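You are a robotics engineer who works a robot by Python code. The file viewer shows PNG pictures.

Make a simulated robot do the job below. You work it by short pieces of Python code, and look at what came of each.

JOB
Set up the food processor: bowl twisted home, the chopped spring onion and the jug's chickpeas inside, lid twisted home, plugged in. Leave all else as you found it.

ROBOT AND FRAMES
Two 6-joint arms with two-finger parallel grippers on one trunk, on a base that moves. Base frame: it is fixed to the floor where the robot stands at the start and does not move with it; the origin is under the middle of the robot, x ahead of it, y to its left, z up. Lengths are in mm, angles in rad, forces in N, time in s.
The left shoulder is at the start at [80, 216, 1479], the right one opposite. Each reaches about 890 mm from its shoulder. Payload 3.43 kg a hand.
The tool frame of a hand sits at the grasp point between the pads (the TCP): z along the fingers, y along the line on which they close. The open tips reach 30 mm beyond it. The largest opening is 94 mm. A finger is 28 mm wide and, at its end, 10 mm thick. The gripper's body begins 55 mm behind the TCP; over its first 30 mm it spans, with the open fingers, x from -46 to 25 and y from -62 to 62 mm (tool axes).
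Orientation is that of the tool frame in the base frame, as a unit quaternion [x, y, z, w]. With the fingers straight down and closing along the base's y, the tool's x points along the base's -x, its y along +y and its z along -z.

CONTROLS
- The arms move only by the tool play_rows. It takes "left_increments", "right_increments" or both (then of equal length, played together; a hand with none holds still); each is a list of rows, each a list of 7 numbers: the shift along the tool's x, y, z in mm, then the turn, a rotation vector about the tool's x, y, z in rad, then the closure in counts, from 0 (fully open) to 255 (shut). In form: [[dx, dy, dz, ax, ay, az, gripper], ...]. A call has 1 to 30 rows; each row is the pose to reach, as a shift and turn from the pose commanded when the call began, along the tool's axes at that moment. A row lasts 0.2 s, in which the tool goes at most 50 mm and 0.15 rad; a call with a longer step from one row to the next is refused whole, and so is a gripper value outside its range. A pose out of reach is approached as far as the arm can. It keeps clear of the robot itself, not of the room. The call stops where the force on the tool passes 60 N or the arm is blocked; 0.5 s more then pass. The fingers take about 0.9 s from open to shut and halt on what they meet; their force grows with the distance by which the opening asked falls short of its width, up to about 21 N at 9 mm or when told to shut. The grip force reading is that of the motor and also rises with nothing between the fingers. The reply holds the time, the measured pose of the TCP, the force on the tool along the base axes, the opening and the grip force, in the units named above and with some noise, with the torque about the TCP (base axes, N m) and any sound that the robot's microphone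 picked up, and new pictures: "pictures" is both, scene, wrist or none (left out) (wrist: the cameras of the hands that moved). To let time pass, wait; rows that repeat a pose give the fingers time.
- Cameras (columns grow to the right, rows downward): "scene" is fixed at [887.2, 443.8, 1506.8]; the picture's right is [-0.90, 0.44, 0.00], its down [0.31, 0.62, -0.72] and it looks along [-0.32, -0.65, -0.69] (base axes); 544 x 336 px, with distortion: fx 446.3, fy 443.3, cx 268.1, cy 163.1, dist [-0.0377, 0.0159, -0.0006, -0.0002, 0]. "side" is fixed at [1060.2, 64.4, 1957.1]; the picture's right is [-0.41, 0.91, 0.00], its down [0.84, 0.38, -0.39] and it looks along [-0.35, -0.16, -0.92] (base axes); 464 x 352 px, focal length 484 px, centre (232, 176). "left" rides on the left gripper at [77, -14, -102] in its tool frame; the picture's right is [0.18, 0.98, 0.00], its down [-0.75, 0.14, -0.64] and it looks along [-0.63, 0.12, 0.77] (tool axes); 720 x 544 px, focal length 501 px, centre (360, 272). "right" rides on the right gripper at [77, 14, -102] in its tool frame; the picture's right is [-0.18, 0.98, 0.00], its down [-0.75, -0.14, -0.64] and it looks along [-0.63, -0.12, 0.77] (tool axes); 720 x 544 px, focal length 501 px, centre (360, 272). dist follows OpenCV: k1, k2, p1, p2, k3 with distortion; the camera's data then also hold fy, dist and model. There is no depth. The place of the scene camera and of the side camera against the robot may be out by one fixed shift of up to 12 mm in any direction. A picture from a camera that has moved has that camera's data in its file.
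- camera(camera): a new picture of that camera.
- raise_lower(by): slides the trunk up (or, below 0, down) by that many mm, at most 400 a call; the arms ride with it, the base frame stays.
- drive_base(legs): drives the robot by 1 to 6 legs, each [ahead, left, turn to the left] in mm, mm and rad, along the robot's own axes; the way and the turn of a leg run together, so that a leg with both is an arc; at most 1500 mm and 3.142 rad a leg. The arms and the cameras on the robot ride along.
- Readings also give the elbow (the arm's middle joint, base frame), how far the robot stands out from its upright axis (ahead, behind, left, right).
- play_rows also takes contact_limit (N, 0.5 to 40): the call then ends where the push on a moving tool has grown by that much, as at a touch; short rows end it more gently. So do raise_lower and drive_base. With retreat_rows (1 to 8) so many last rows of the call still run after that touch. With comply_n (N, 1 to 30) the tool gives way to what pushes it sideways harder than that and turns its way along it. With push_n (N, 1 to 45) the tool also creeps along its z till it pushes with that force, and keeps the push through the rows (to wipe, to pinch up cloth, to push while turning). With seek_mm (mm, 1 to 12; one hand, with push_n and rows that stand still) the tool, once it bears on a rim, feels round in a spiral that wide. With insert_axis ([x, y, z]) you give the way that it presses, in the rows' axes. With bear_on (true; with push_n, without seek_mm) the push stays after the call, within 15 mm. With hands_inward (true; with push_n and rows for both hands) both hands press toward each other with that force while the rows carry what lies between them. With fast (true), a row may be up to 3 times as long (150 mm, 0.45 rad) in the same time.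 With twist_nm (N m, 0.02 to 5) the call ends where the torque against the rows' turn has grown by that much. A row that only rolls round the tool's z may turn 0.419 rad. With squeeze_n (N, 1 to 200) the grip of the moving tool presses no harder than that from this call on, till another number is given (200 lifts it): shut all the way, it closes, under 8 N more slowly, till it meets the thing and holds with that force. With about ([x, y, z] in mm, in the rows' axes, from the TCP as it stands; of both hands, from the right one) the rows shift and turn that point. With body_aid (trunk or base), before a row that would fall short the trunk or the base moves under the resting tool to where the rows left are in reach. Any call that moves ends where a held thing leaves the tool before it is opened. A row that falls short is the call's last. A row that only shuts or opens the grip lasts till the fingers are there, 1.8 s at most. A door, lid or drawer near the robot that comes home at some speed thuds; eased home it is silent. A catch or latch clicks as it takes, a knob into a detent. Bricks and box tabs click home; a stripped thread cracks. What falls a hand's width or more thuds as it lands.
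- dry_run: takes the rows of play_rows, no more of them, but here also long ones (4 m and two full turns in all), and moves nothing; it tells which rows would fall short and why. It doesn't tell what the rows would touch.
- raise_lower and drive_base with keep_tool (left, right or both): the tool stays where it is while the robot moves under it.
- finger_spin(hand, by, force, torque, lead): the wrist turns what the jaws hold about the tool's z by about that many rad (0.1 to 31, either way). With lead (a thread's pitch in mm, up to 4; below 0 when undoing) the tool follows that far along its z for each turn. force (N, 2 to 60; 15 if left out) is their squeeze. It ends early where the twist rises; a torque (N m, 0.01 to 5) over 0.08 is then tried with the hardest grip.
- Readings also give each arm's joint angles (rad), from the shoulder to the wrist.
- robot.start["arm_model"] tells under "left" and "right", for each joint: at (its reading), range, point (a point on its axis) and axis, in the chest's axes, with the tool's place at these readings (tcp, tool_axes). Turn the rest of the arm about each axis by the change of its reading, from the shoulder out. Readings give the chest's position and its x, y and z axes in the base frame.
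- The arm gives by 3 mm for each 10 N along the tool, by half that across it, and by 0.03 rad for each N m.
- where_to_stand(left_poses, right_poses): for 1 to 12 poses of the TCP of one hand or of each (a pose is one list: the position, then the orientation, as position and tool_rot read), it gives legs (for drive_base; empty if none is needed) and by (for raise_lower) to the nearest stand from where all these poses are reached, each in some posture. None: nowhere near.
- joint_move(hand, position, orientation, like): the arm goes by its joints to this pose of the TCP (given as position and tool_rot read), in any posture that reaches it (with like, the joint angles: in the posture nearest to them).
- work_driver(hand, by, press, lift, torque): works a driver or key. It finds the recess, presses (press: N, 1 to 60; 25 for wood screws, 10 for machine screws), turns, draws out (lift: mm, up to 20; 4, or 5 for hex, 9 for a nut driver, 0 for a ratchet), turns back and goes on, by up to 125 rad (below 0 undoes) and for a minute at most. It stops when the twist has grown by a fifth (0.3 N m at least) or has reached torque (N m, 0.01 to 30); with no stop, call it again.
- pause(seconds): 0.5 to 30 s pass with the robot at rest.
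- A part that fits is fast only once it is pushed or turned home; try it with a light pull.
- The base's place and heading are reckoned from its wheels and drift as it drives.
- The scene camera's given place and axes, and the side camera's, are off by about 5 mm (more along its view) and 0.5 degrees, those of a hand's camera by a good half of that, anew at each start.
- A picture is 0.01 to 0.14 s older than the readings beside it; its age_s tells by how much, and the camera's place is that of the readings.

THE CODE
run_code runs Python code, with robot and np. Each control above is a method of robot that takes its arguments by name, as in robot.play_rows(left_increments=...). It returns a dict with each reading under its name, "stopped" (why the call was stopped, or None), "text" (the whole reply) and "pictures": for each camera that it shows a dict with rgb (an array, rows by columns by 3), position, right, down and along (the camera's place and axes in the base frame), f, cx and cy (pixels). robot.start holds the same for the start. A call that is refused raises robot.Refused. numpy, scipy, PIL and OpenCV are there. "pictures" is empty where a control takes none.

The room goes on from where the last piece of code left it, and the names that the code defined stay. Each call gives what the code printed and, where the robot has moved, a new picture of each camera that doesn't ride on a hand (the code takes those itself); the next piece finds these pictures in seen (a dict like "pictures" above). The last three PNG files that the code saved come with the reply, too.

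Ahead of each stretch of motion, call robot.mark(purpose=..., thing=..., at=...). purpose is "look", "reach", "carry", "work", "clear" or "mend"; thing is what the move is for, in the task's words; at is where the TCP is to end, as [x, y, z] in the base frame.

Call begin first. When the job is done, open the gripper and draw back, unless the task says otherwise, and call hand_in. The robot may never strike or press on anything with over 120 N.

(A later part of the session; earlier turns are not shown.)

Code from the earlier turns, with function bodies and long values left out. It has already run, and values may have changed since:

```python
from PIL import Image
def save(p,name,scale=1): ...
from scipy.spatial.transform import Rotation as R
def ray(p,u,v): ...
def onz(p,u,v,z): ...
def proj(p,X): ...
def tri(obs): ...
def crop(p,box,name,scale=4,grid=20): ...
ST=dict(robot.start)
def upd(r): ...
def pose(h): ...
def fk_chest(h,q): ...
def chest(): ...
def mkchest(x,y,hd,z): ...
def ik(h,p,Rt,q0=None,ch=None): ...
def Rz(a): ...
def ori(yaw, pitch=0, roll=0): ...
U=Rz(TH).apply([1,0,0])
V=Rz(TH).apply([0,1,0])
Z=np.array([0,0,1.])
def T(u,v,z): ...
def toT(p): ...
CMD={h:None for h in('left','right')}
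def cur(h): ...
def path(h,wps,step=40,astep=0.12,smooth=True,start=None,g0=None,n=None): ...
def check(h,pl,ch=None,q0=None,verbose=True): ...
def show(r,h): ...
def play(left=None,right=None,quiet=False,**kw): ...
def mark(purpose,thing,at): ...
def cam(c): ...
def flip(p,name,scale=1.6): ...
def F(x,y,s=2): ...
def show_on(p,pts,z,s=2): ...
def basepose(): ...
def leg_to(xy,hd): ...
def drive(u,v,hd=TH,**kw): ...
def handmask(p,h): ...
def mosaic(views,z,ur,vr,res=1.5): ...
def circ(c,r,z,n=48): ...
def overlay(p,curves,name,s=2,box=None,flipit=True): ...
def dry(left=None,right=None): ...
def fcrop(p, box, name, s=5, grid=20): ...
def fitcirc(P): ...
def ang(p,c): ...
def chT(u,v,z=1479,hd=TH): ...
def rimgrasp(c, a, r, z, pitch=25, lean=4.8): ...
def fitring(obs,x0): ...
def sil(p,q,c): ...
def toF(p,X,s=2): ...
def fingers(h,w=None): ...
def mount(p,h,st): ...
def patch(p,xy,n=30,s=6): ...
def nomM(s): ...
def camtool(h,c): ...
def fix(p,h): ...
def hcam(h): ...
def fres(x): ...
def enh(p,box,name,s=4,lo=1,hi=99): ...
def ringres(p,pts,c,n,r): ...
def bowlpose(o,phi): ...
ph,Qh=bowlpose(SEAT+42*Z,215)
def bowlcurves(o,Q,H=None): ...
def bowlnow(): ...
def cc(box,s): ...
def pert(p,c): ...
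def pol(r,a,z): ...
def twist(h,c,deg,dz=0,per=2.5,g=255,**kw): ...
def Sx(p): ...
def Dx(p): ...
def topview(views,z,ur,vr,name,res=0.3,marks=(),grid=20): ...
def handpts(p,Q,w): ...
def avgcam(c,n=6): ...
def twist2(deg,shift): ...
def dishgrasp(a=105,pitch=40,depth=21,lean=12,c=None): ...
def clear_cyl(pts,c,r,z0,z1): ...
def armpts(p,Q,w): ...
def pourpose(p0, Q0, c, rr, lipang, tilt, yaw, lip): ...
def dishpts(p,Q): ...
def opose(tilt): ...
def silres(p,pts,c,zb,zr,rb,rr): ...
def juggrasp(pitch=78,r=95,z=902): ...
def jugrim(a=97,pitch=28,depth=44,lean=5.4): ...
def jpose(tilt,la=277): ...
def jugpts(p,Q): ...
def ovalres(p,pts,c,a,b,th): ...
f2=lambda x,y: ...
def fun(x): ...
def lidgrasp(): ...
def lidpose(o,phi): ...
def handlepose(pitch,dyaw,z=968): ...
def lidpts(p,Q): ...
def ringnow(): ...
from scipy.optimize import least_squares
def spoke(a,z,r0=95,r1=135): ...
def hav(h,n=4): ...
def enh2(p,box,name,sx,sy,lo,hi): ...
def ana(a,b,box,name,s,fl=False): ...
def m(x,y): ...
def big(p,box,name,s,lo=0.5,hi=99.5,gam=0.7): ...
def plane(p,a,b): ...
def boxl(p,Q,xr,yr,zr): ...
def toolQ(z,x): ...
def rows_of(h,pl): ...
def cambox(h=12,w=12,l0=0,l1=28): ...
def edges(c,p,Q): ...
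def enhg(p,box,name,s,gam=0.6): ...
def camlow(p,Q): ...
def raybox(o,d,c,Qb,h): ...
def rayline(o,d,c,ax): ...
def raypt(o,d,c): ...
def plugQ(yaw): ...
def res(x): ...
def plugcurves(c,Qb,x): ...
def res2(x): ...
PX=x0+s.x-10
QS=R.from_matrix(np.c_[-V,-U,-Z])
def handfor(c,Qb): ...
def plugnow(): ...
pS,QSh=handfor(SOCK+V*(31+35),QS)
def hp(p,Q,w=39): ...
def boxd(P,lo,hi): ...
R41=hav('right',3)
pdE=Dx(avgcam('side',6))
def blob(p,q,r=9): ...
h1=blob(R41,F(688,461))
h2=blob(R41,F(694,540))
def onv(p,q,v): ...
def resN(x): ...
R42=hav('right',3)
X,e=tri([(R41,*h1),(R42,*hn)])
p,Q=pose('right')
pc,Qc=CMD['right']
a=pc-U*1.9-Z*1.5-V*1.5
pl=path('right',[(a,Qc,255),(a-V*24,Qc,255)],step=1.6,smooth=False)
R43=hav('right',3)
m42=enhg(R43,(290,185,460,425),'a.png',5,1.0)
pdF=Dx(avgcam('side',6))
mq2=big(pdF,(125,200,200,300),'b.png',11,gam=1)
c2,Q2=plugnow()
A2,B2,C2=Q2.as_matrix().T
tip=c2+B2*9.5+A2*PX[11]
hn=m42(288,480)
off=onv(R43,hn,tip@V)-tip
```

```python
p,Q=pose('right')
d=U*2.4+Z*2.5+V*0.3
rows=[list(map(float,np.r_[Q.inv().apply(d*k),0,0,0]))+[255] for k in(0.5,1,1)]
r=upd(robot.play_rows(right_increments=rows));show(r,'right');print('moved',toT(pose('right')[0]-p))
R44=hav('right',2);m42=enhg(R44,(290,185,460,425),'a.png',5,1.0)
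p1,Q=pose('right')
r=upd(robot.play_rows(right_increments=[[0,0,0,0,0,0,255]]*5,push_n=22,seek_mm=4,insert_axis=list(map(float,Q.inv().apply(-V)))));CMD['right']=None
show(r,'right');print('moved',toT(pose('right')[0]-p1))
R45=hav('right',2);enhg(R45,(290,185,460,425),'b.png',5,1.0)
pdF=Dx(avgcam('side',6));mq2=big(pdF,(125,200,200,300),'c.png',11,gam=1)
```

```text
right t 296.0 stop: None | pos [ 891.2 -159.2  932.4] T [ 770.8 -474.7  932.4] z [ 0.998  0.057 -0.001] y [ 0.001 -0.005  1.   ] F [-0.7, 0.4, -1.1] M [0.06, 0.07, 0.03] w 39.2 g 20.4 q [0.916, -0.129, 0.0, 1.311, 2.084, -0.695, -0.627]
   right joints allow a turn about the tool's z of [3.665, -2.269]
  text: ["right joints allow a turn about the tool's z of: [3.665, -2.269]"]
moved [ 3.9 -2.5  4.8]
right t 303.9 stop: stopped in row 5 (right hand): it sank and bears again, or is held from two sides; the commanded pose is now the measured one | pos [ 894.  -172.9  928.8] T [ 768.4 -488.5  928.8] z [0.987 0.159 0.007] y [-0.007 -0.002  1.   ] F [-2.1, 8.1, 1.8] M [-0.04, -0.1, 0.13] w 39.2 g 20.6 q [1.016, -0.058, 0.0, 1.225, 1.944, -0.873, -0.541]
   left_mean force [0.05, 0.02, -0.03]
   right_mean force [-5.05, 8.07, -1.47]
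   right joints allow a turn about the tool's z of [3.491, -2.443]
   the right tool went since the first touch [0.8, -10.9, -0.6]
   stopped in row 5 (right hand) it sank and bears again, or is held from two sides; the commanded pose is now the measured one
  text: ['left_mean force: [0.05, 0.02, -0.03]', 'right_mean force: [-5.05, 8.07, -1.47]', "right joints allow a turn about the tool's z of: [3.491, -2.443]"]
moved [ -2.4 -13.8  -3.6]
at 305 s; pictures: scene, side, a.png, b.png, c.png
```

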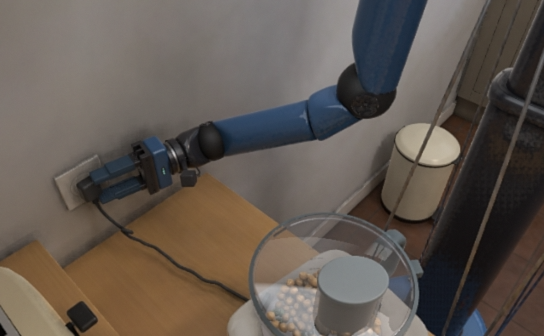

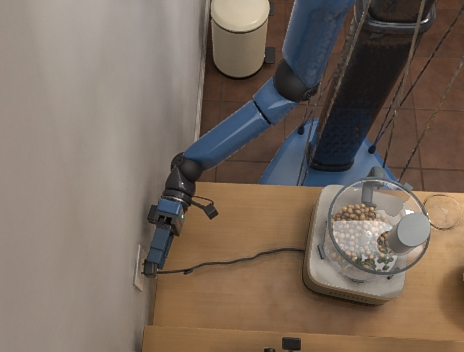

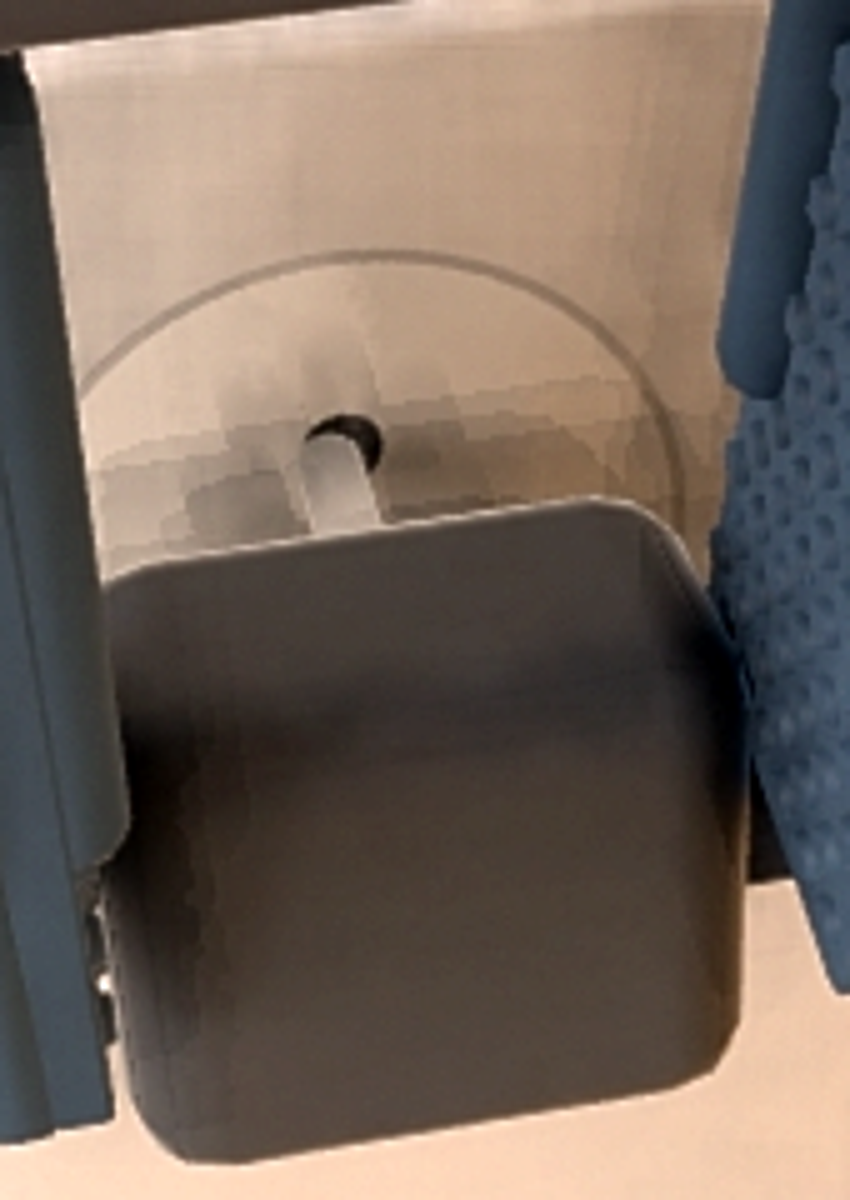

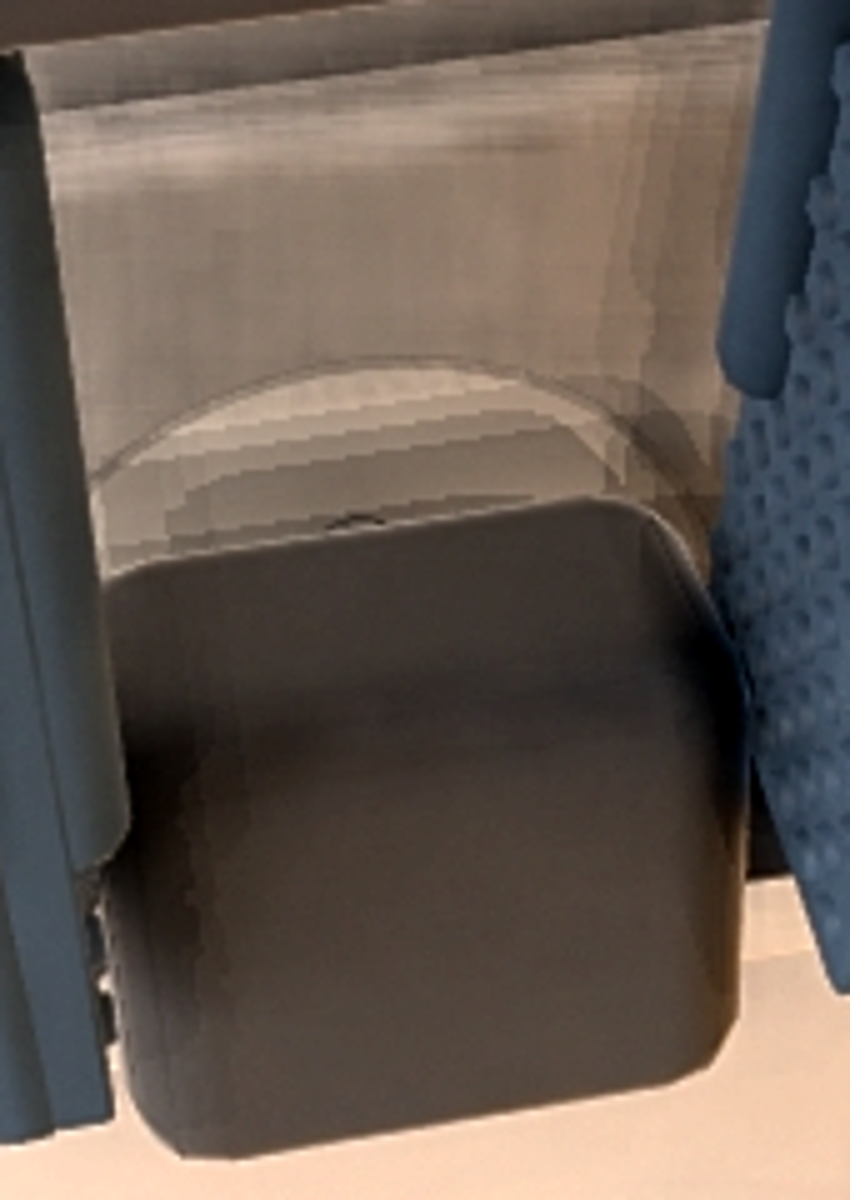

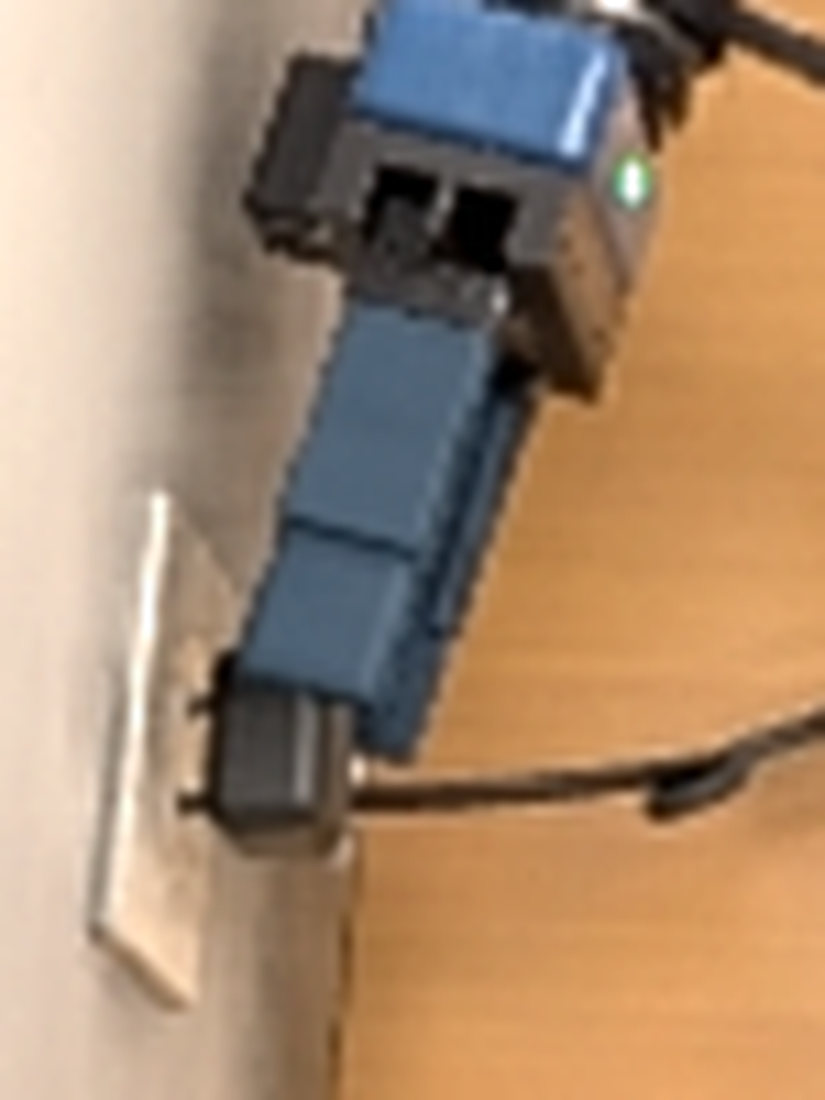

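```python
c2,Q2=plugnow();A2,B2,C2=Q2.as_matrix().T
print(toT(c2),'rot',toT((Q2*QS.inv()).as_rotvec(degrees=True)))
for s_ in(1,-1):
    root=c2+B2*9.5*s_+A2*PX[4];t=(-517.6-root@V)/(A2@V);print('mouth',toT(root+A2*t),'gap',t.round(1))
p,Q=pose('right')
P=np.array([toT(x) for x in hp(p,Q)]);i=P[:,1].argmin();print(P[i],Q.inv().apply(T(*P[i])-p))
print(ST['right_ft_force'],ST['right_ft_torque'])
mk2=mq2
for nm,q,z in(('plate top back',(150,495),971),('plate top front',(166,495),971),('far back',(92,930),971),('far front',(112,930),971),('box corner',(246,205),948)): print(nm,toT(onz(pdF,*mk2(*q),z)))
```

```text
[ 803.9 -499.5  930.1] rot [-0.3 -0.5  5.9]
mouth [ 796.2 -517.6  930.1] gap 5.3
mouth [ 815.3 -517.6  930.2] gap 7.3
[ 697.1 -520.   911.3] [-46.0431023  -17.03510145 -63.04194916]
[-2.1, 8.1, 1.8] [-0.04, -0.1, 0.13]
plate top back [ 760.6 -524.   971. ]
plate top front [ 760.5 -521.   971. ]
far back [ 842.  -525.1  971. ]
far front [ 841.9 -521.5  971. ]
box corner [ 695.9 -516.7  948. ]
at 305 s; pictures: none, as the robot has not moved
```

```python
p,Q=pose('right');mouth=T(805.7,-517.6,930.2)
def about(deg,d): return (mouth+Rz(deg).apply(p-mouth)+d,Rz(deg)*Q,255)
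pl=[about(-6.8*k,Z*0.5*k-U*0.6*k+V*0.5*k) for k in(0.2,0.45,0.7,0.9,1.0)]
e=pl[-1];pl+=[(e[0]-V*d,e[1],255) for d in np.arange(1.5,13.6,1.5)]
CMD['right']=None
r=play(right=pl,contact_limit=24)
c2,Q2=plugnow();A2,B2,C2=Q2.as_matrix().T
print(toT(c2),'rot',toT((Q2*QS.inv()).as_rotvec(degrees=True)),'F',toT(np.array(r['right_ft_force'])))
R46=hav('right',2);enhg(R46,(290,185,460,425),'b.png',5,1.0)
pdF=Dx(avgcam('side',6));mq2=big(pdF,(125,200,200,300),'c.png',11,gam=1)
```

```text
right t 312.2 stop: None | pos [ 895.5 -173.9  930.1] T [ 769.5 -490.   930.1] z [0.998 0.062 0.004] y [-0.004 -0.     1.   ] F [-9.0, 19.8, 1.4] M [0.01, -0.03, 0.61] w 39.2 g 21.2 q [0.965, -0.082, 0.0, 1.248, 2.058, -0.747, -0.62]
   right joints allow a turn about the tool's z of [3.491, -2.269]
  text: ["right joints allow a turn about the tool's z of: [3.491, -2.269]"]
[ 803.7 -504.4  931.2] rot [-0.3 -0.3  0.4] F [-1.1 21.7  1.4]
at 313 s; pictures: scene, side, b.png, c.png
```

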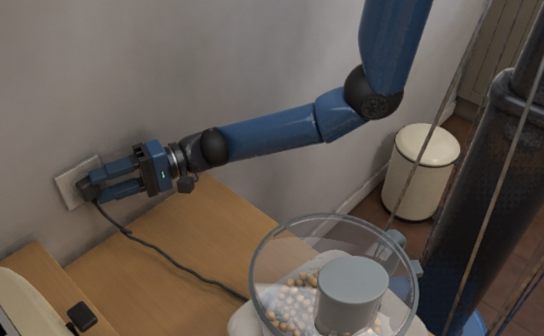

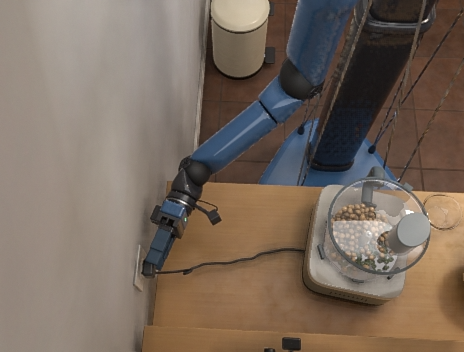

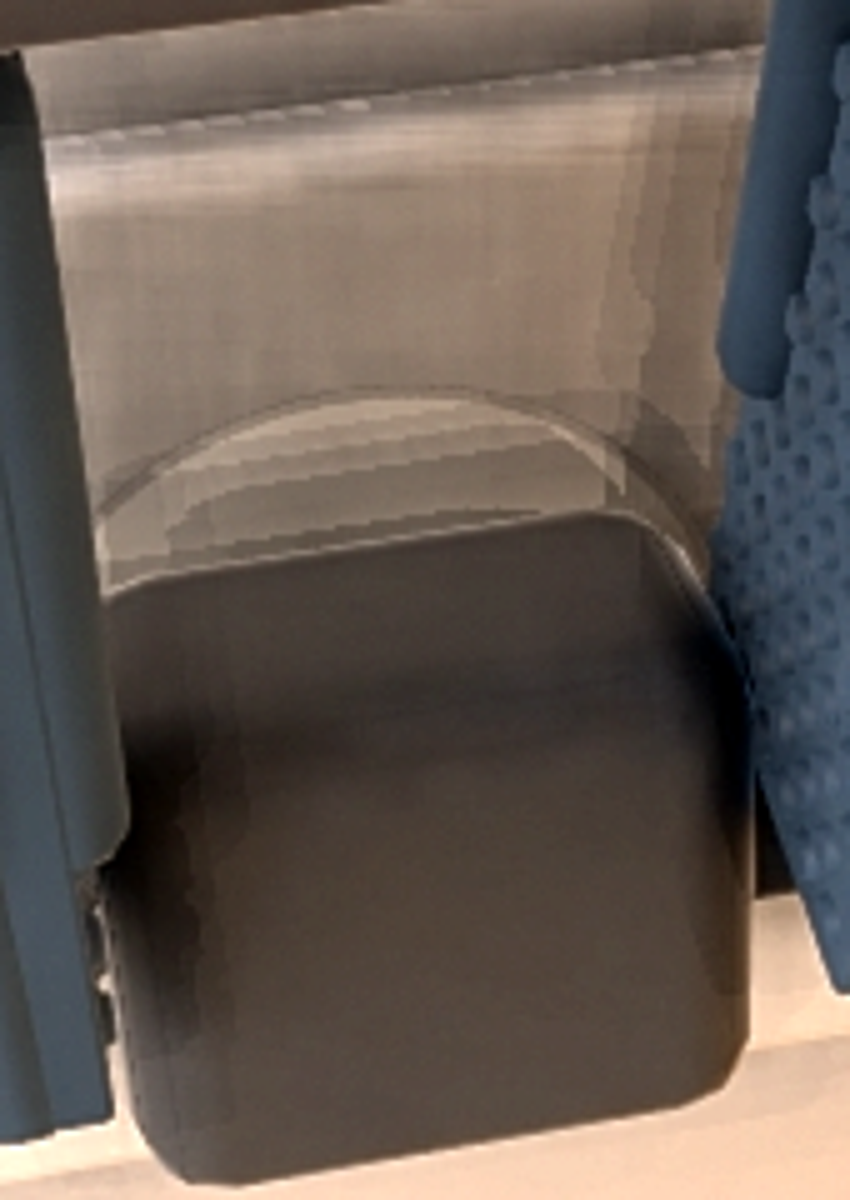

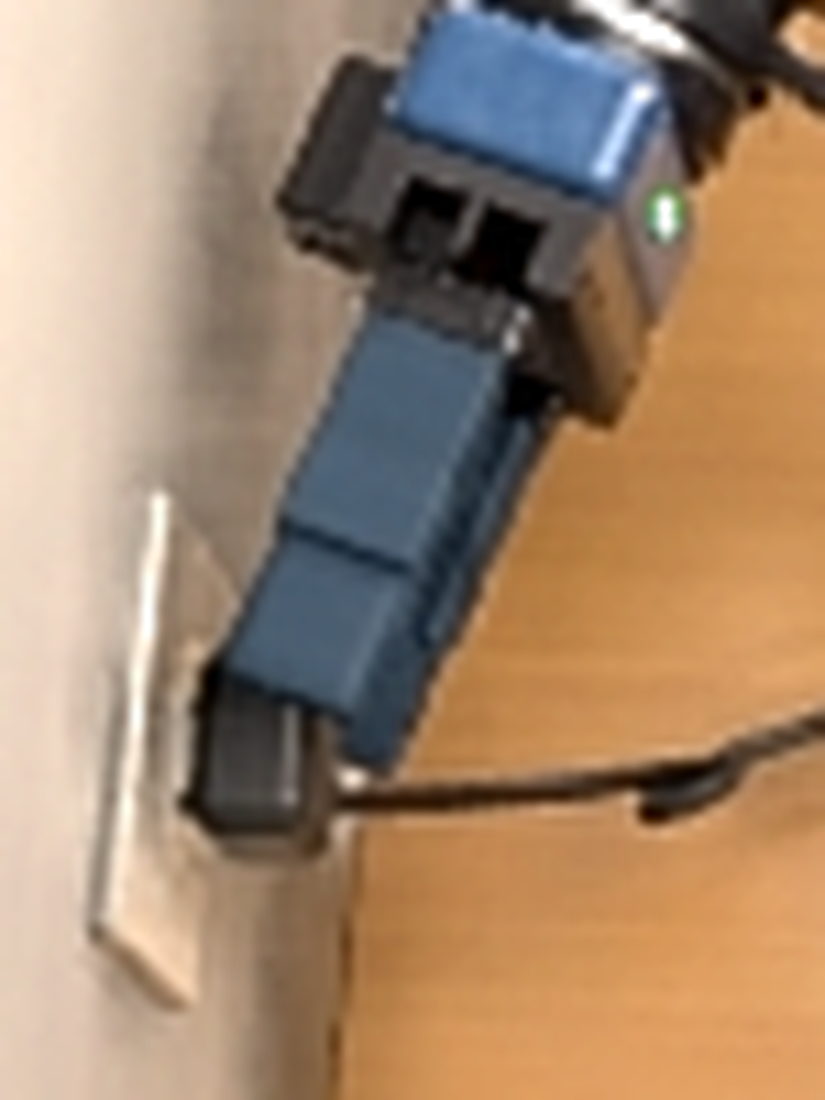

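```python
pc,Qc=CMD['right'];p,Q=pose('right')
pl=[(mouth+Rz(-0.08*d).apply(pc-mouth)-V*d,Rz(-0.08*d)*Qc,255) for d in np.arange(1.25,10.1,1.25)]
r=play(right=pl,contact_limit=15)
c2,Q2=plugnow();A2,B2,C2=Q2.as_matrix().T
print(toT(c2),'rot',toT((Q2*QS.inv()).as_rotvec(degrees=True)),'F',toT(np.array(r['right_ft_force'])))
R47=hav('right',2);enhg(R47,(290,185,460,435),'b.png',5,1.0)
pdG=Dx(avgcam('side',6));mq2=big(pdG,(125,200,200,300),'c.png',11,gam=1)
```

```text
right t 319.1 stop: None | pos [ 896.7 -178.8  929.4] T [ 768.8 -495.   929.4] z [0.998 0.055 0.007] y [-0.007 -0.003  1.   ] F [-11.8, 26.5, 2.3] M [-0.04, 0.03, 0.69] w 39.2 g 20.6 q [0.974, -0.066, 0.0, 1.227, 2.063, -0.752, -0.623]
   right joints allow a turn about the tool's z of [3.665, -2.269]
  text: ["right joints allow a turn about the tool's z of: [3.665, -2.269]"]
[ 802.9 -509.6  930.6] rot [-0.2 -0.5 -0. ] F [-1.3 29.   2.3]
at 320 s; pictures: scene, side, b.png, c.png
```

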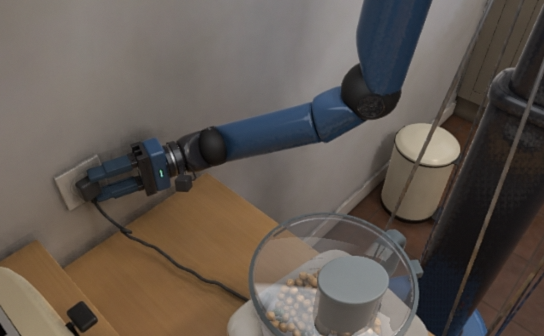

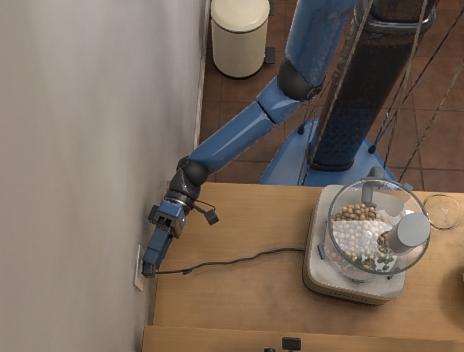

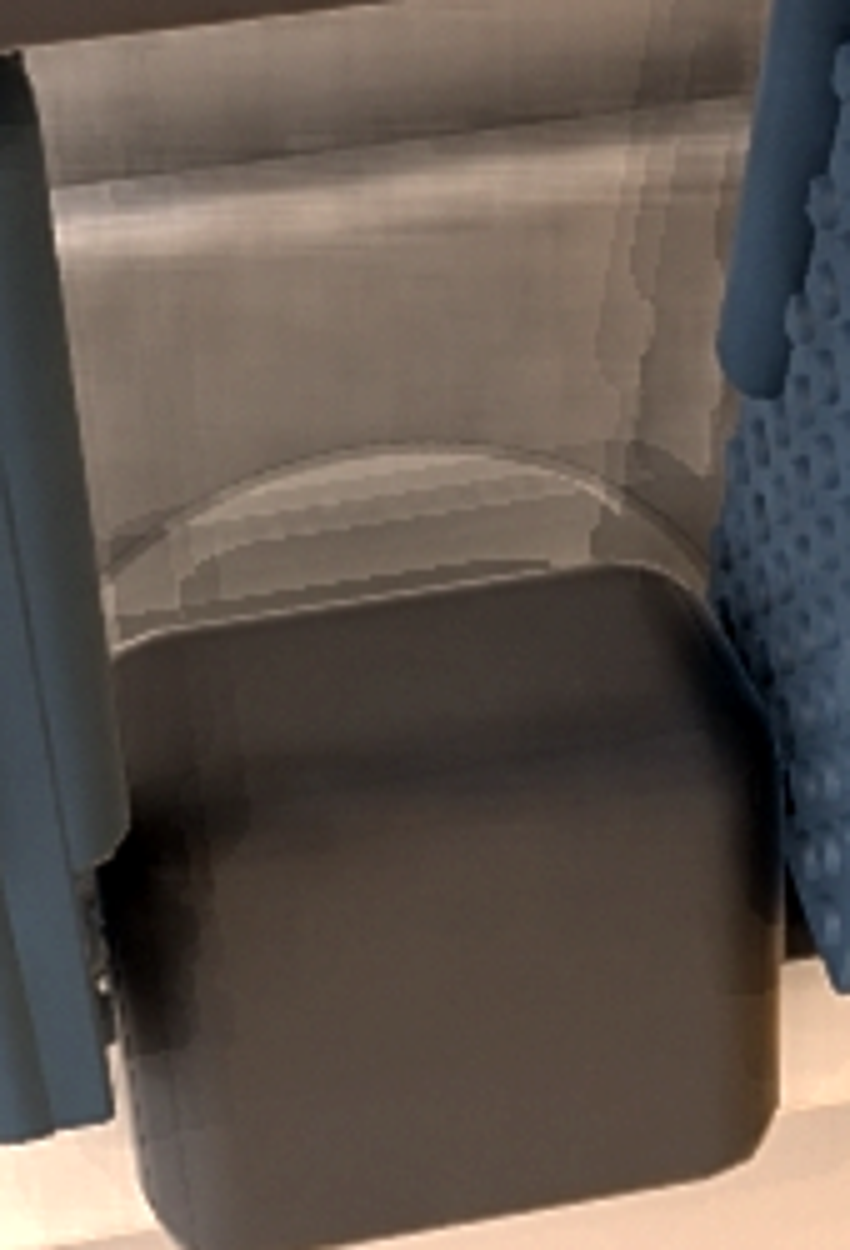

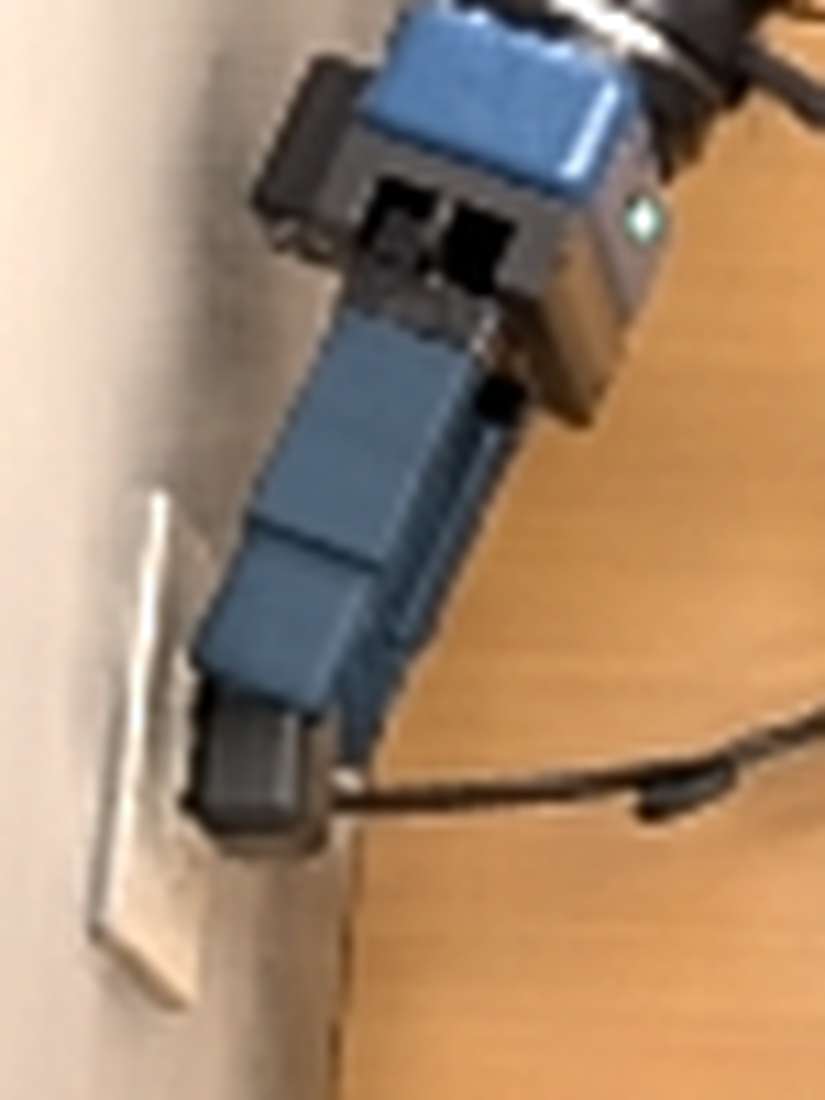

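```python
mm=lambda x,y:(720-(290+x/5)-0.5,544-(185+y/5)-0.5)
ring41=[(60,160),(150,88),(290,48),(420,76),(520,160),(570,290),(545,410),(460,505),(110,530)]
ring42=[(85,325),(200,245),(340,217),(470,245),(580,330),(635,430),(641,490)]
ring47=[(110,575),(180,518),(280,467),(410,444),(520,461),(620,505),(700,575)]
def ringfit(p,pts,r=None,v=-517.6):
    X=np.array([toT(onv(p,mm(*q),v)) for q in pts])[:,[0,2]]
    s=least_squares(lambda x:np.linalg.norm(X-x[:2],axis=1)-(r or x[2]),[805,931,25]);return s.x,np.std(s.fun)
print(ringfit(R41,ring41),toT((onv(R41,h1,-517.6)+onv(R41,h2,-517.6))/2))
print(ringfit(R42,ring42));rr_=ringfit(R41,ring41)[0][2]
x47=ringfit(R47,ring47,rr_);print(x47)
body47=[(170,634),(300,612),(450,589),(620,565),(660,577),(715,640),(783,800),(781,950),(778,1100),(752,1158),(715,1178),(500,1215),(320,1246),(142,1195),(125,1080)]
def resG(x):
    c=T(x47[0][0]+x[5],-517.6+PX[4]+x[0],x47[0][1]+x[1]);Qb=R.from_rotvec(U*x[2]/100+V*x[3]/100+Z*x[4]/100)*QS;h=PX[4:7]-PX[7]
    return np.r_[[raybox(*ray(R47,*mm(*q)),c,Qb,h)-PX[7] for q in body47],x[2:5]*0.1,x[5]*0.5]
s=least_squares(lambda d:resG(d-10),np.full(6,10.),diff_step=2e-3);print('gap,dz,rots,du',(s.x-10).round(2),np.round(s.fun,1))
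cv=[]
for gap in(0,3):
    cv.append(plugcurves(T(800.7,-519.3+PX[4]+gap,931),QS,PX)[0])
overlay(pdG,cv,'a.png',s=22,box=(130,248,172,290),flipit=False)
```

```text
(array([805.21937225, 931.16767825,  24.49074416]), np.float64(0.3057538882242861)) [ 805.1 -517.6  931.7]
(array([804.89817765, 930.59648191,  24.76905696]), np.float64(0.31459269081097274))
(array([804.9356375 , 930.07708833,  25.        ]), np.float64(0.22121883248341273))
gap,dz,rots,du [ 3.63 -0.45  1.58  0.17  1.3  -0.85] [-0.1  0.1  0.2  0.1 -0.1 -0.3  0.2  0.3  0.3  0.3 -0.1 -0.2 -0.2  0.4  0.2  0.2  0.   0.1 -0.4]
at 320 s; pictures: a.png
```

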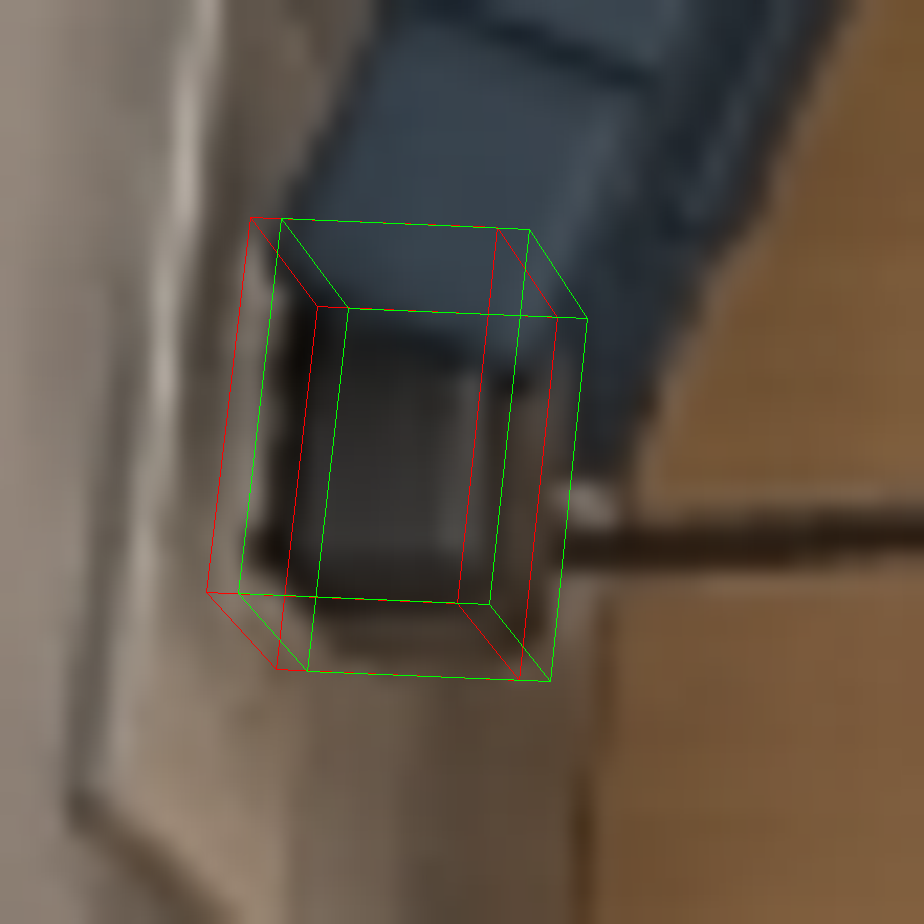

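```python
p,Q=pose('right');pc,Qc=CMD['right'];print(toT(pc-p),np.degrees((Qc*Q.inv()).as_rotvec()))
Qh=Rz(-4)*QSh
corner=np.array([-14,0,30.])
back=T(805,-517.6+3.5+23.7,930.5)
pP=back+V*5-Qh.apply(corner)
rel=p+V*0.8
pl=[((pc+rel)/2,R.concatenate([Q,Qc]).mean(),255),(rel,Q,255),(rel,Q,112),(rel,Q,112)]
a=rel+V*33-U*2
pl+=path('right',[(a,Q,112),(pP+V*2,Qh,255),(pP,Qh,255)],step=8,astep=0.05,start=(rel,Q),g0=112)
pl+=[pl[-1]]
print(toT(pP),len(pl),[int(w[2]) for w in pl])
d=dry(right=pl)
if 'every row' in d['text']:
    mark('reach','plug',pP)
    r=play(right=pl)
    R48=hav('right',2);enhg(R48,(240,185,520,455),'b.png',4,1.0)
    pdG=Dx(avgcam('side',6));mq2=big(pdG,(125,200,200,300),'c.png',11,gam=1)
    psG=Sx(avgcam('scene',4));big(psG,(45,135,185,245),'a.png',8,gam=1)
```

```text
Traceback (most recent call last):
  File "code136", line 1, in <module>
    p,Q=pose('right');pc,Qc=CMD['right'];print(toT(pc-p),np.degrees((Qc*Q.inv()).as_rotvec()))
                      ^^^^^
TypeError: cannot unpack non-iterable NoneType object
at 320 s; pictures: none, as the robot has not moved
```

```python
CMD['right']=(pl[-1][0],pl[-1][1])
p,Q=pose('right');pc,Qc=CMD['right'];print(toT(pc-p),np.degrees((Qc*Q.inv()).as_rotvec()))
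Qh=Rz(-4)*QSh
corner=np.array([-14,0,30.])
back=T(805,-517.6+3.5+23.7,930.5)
pP=back+V*5-Qh.apply(corner)
rel=p+V*0.3
pl=[((pc+rel)/2,R.concatenate([Q,Qc]).mean(),255),(rel,Q,255),(rel,Q,112)]
a=rel+V*33-U*2
pl+=path('right',[(a,Q,112),(pP+V*2,Qh,235),(pP,Qh,255)],step=8,astep=0.05,start=(rel,Q),g0=112)
pl+=[pl[-1]]
print(toT(pP),len(pl),[int(w[2]) for w in pl])
d=dry(right=pl)
if 'every row' in d['text']:
    mark('reach','plug',pP)
    r=play(right=pl)
    R48=hav('right',2);enhg(R48,(240,185,520,455),'b.png',4,1.0)
    pdG=Dx(avgcam('side',6));mq2=big(pdG,(125,200,200,300),'c.png',11,gam=1)
    psG=Sx(avgcam('scene',4));big(psG,(45,135,185,245),'a.png',8,gam=1)
```

```text
[  3.  -11.8  -0.1] [-0.1355232  -0.00432681 -1.62982237]
[ 782.6 -461.1  930.6] 12 [255, 255, 112, 112, 112, 112, 112, 114, 175, 226, 254, 254]
DRY: every row is in reach
right t 327.9 stop: None | pos [ 896.4 -145.   930.3] T [ 780.9 -463.4  930.3] z [ 1.    -0.017 -0.005] y [ 0.005 -0.007  1.   ] F [0.3, 0.7, -0.5] M [0.0, 0.02, 0.01] w 0.1 g 16.8 q [0.812, -0.15, 0.0, 1.332, 2.278, -0.557, -0.784]
   right joints allow a turn about the tool's z of [3.665, -2.094]
  text: ["right joints allow a turn about the tool's z of: [3.665, -2.094]"]
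at 330 s; pictures: scene, side, b.png, c.png, a.png
```

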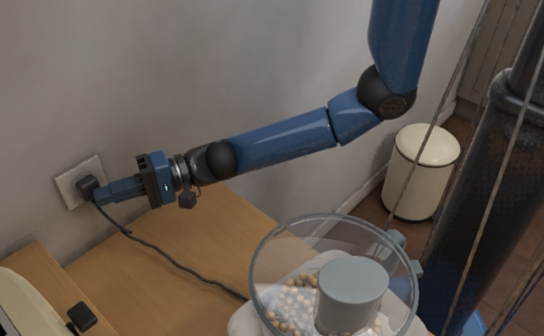

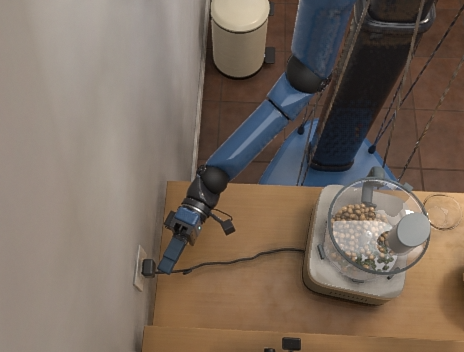

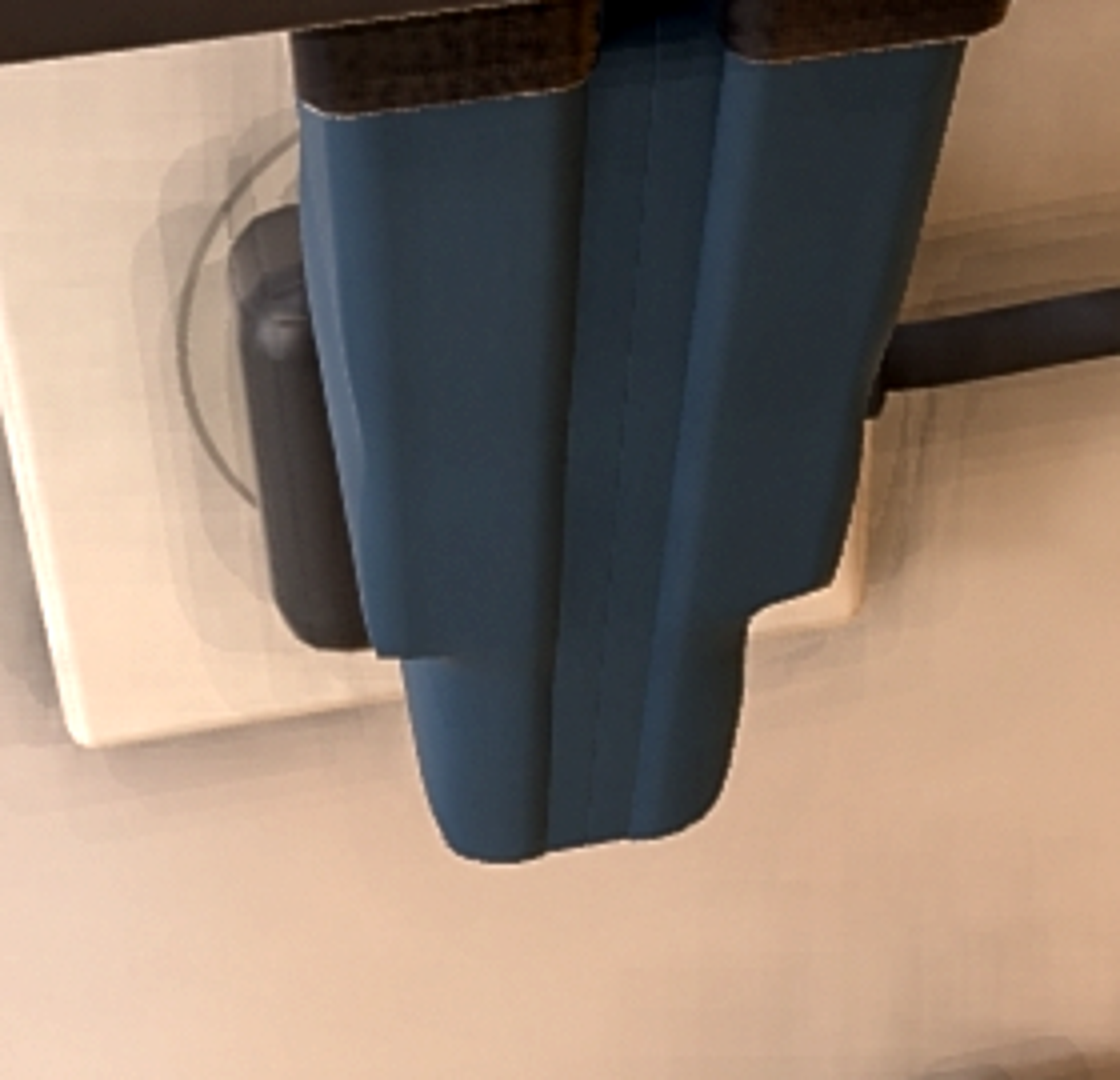

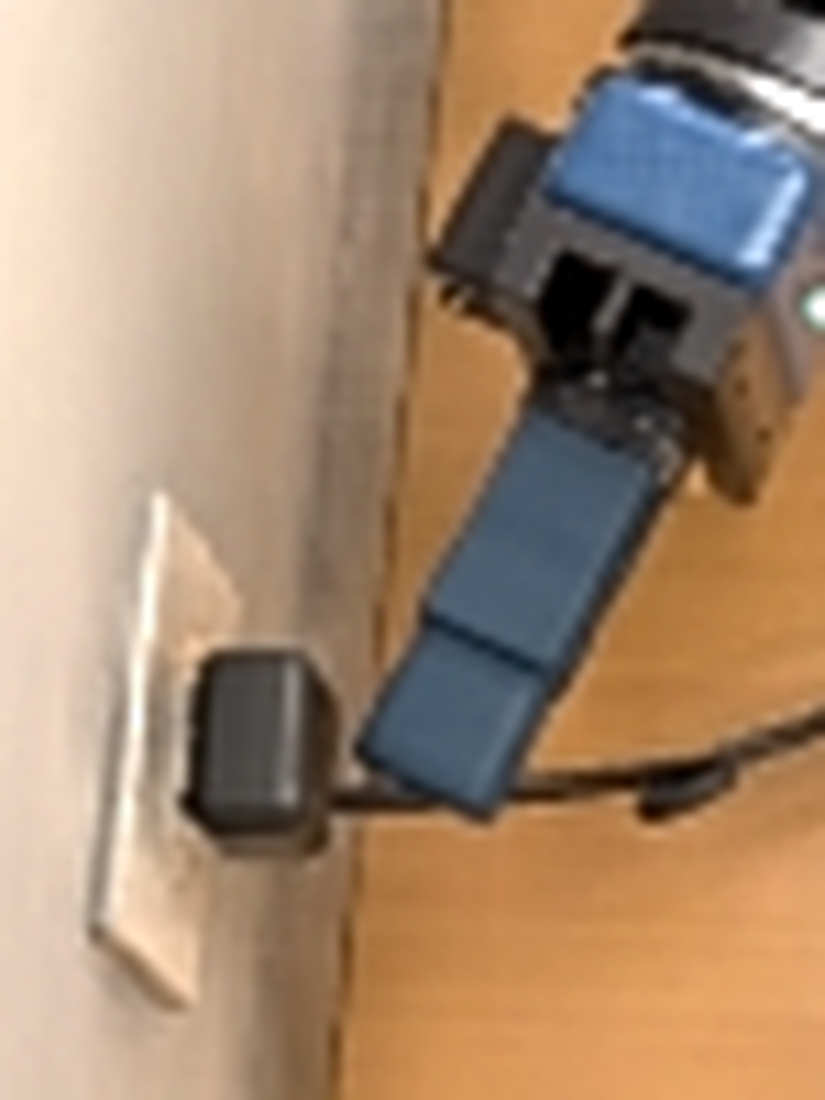

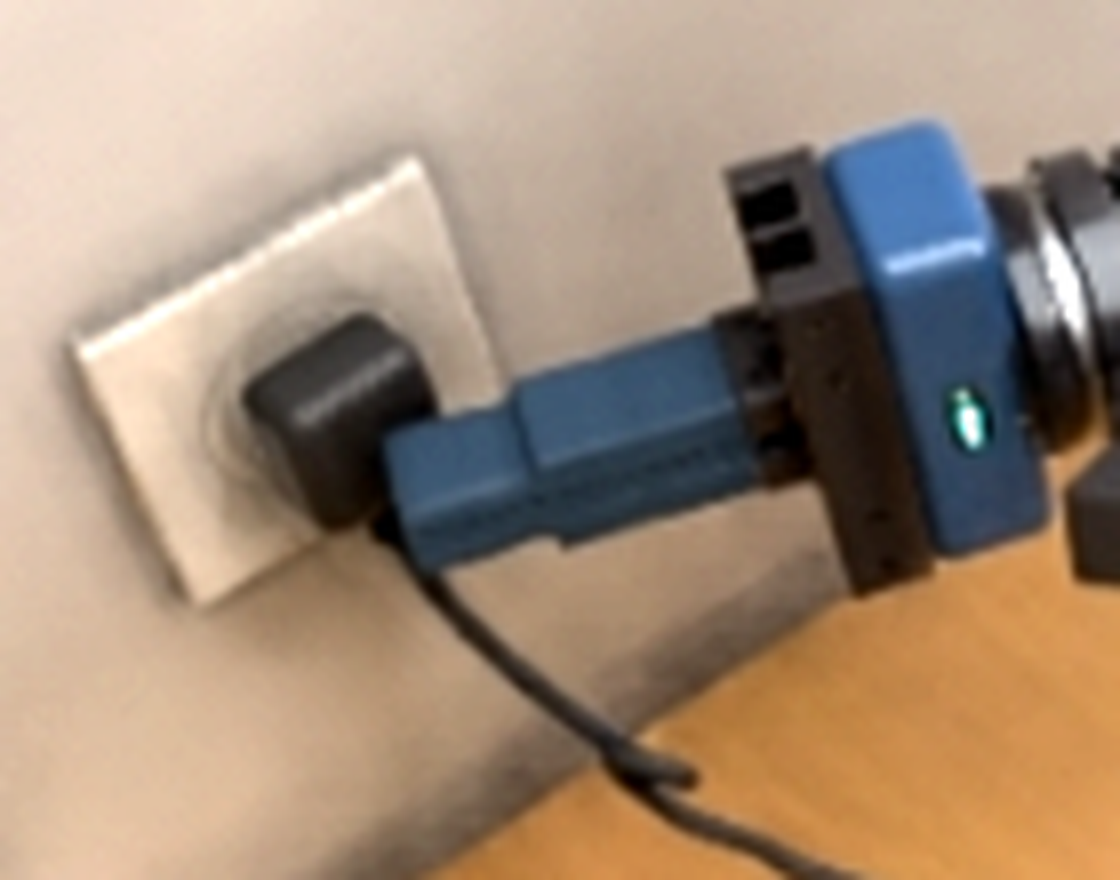

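```python
pc,Qc=CMD['right'];p,Q=pose('right');p_b=p.copy()
pl=[(pc-V*d+U*(1.0+0.22*max(0,d-7)),Qc,255) for d in np.arange(2,29,2)]
mark('work','plug',pc-V*10)
r=play(right=pl,contact_limit=40)
plast=pl[-1]
p,Q=pose('right');print('corner',toT(p+Q.apply(corner)),'F',toT(np.array(r['right_ft_force'])))
R49=hav('right',2);enhg(R49,(240,185,520,455),'b.png',4,1.0)
pdH=Dx(avgcam('side',6));
A_=Image.fromarray(pdG['rgb']).crop((128,245,172,292)).resize((704,752),Image.BICUBIC);B_=Image.fromarray(pdH['rgb']).crop((128,245,172,292)).resize((704,752),Image.BICUBIC)
im=Image.new('RGB',(1408,752));im.paste(A_,(0,0));im.paste(B_,(704,0));im.save('c.png')
```

```text
right t 333.1 stop: None | pos [ 905.6 -153.4  930. ] T [ 786.4 -474.6  930. ] z [ 1.     0.02  -0.006] y [ 0.006 -0.002  1.   ] F [-12.5, 31.1, -0.4] M [-0.02, 0.0, 0.75] w 0.1 g 16.6 q [0.862, -0.098, 0.0, 1.271, 2.176, -0.621, -0.703]
   right joints allow a turn about the tool's z of [3.665, -2.269]
   heard snap
  text: ["right joints allow a turn about the tool's z of: [3.665, -2.269]", 'heard: snap']
corner [ 809.6 -498.2  929.8] F [-0.2 33.5 -0.4]
at 334 s; pictures: scene, side, b.png, c.png
```

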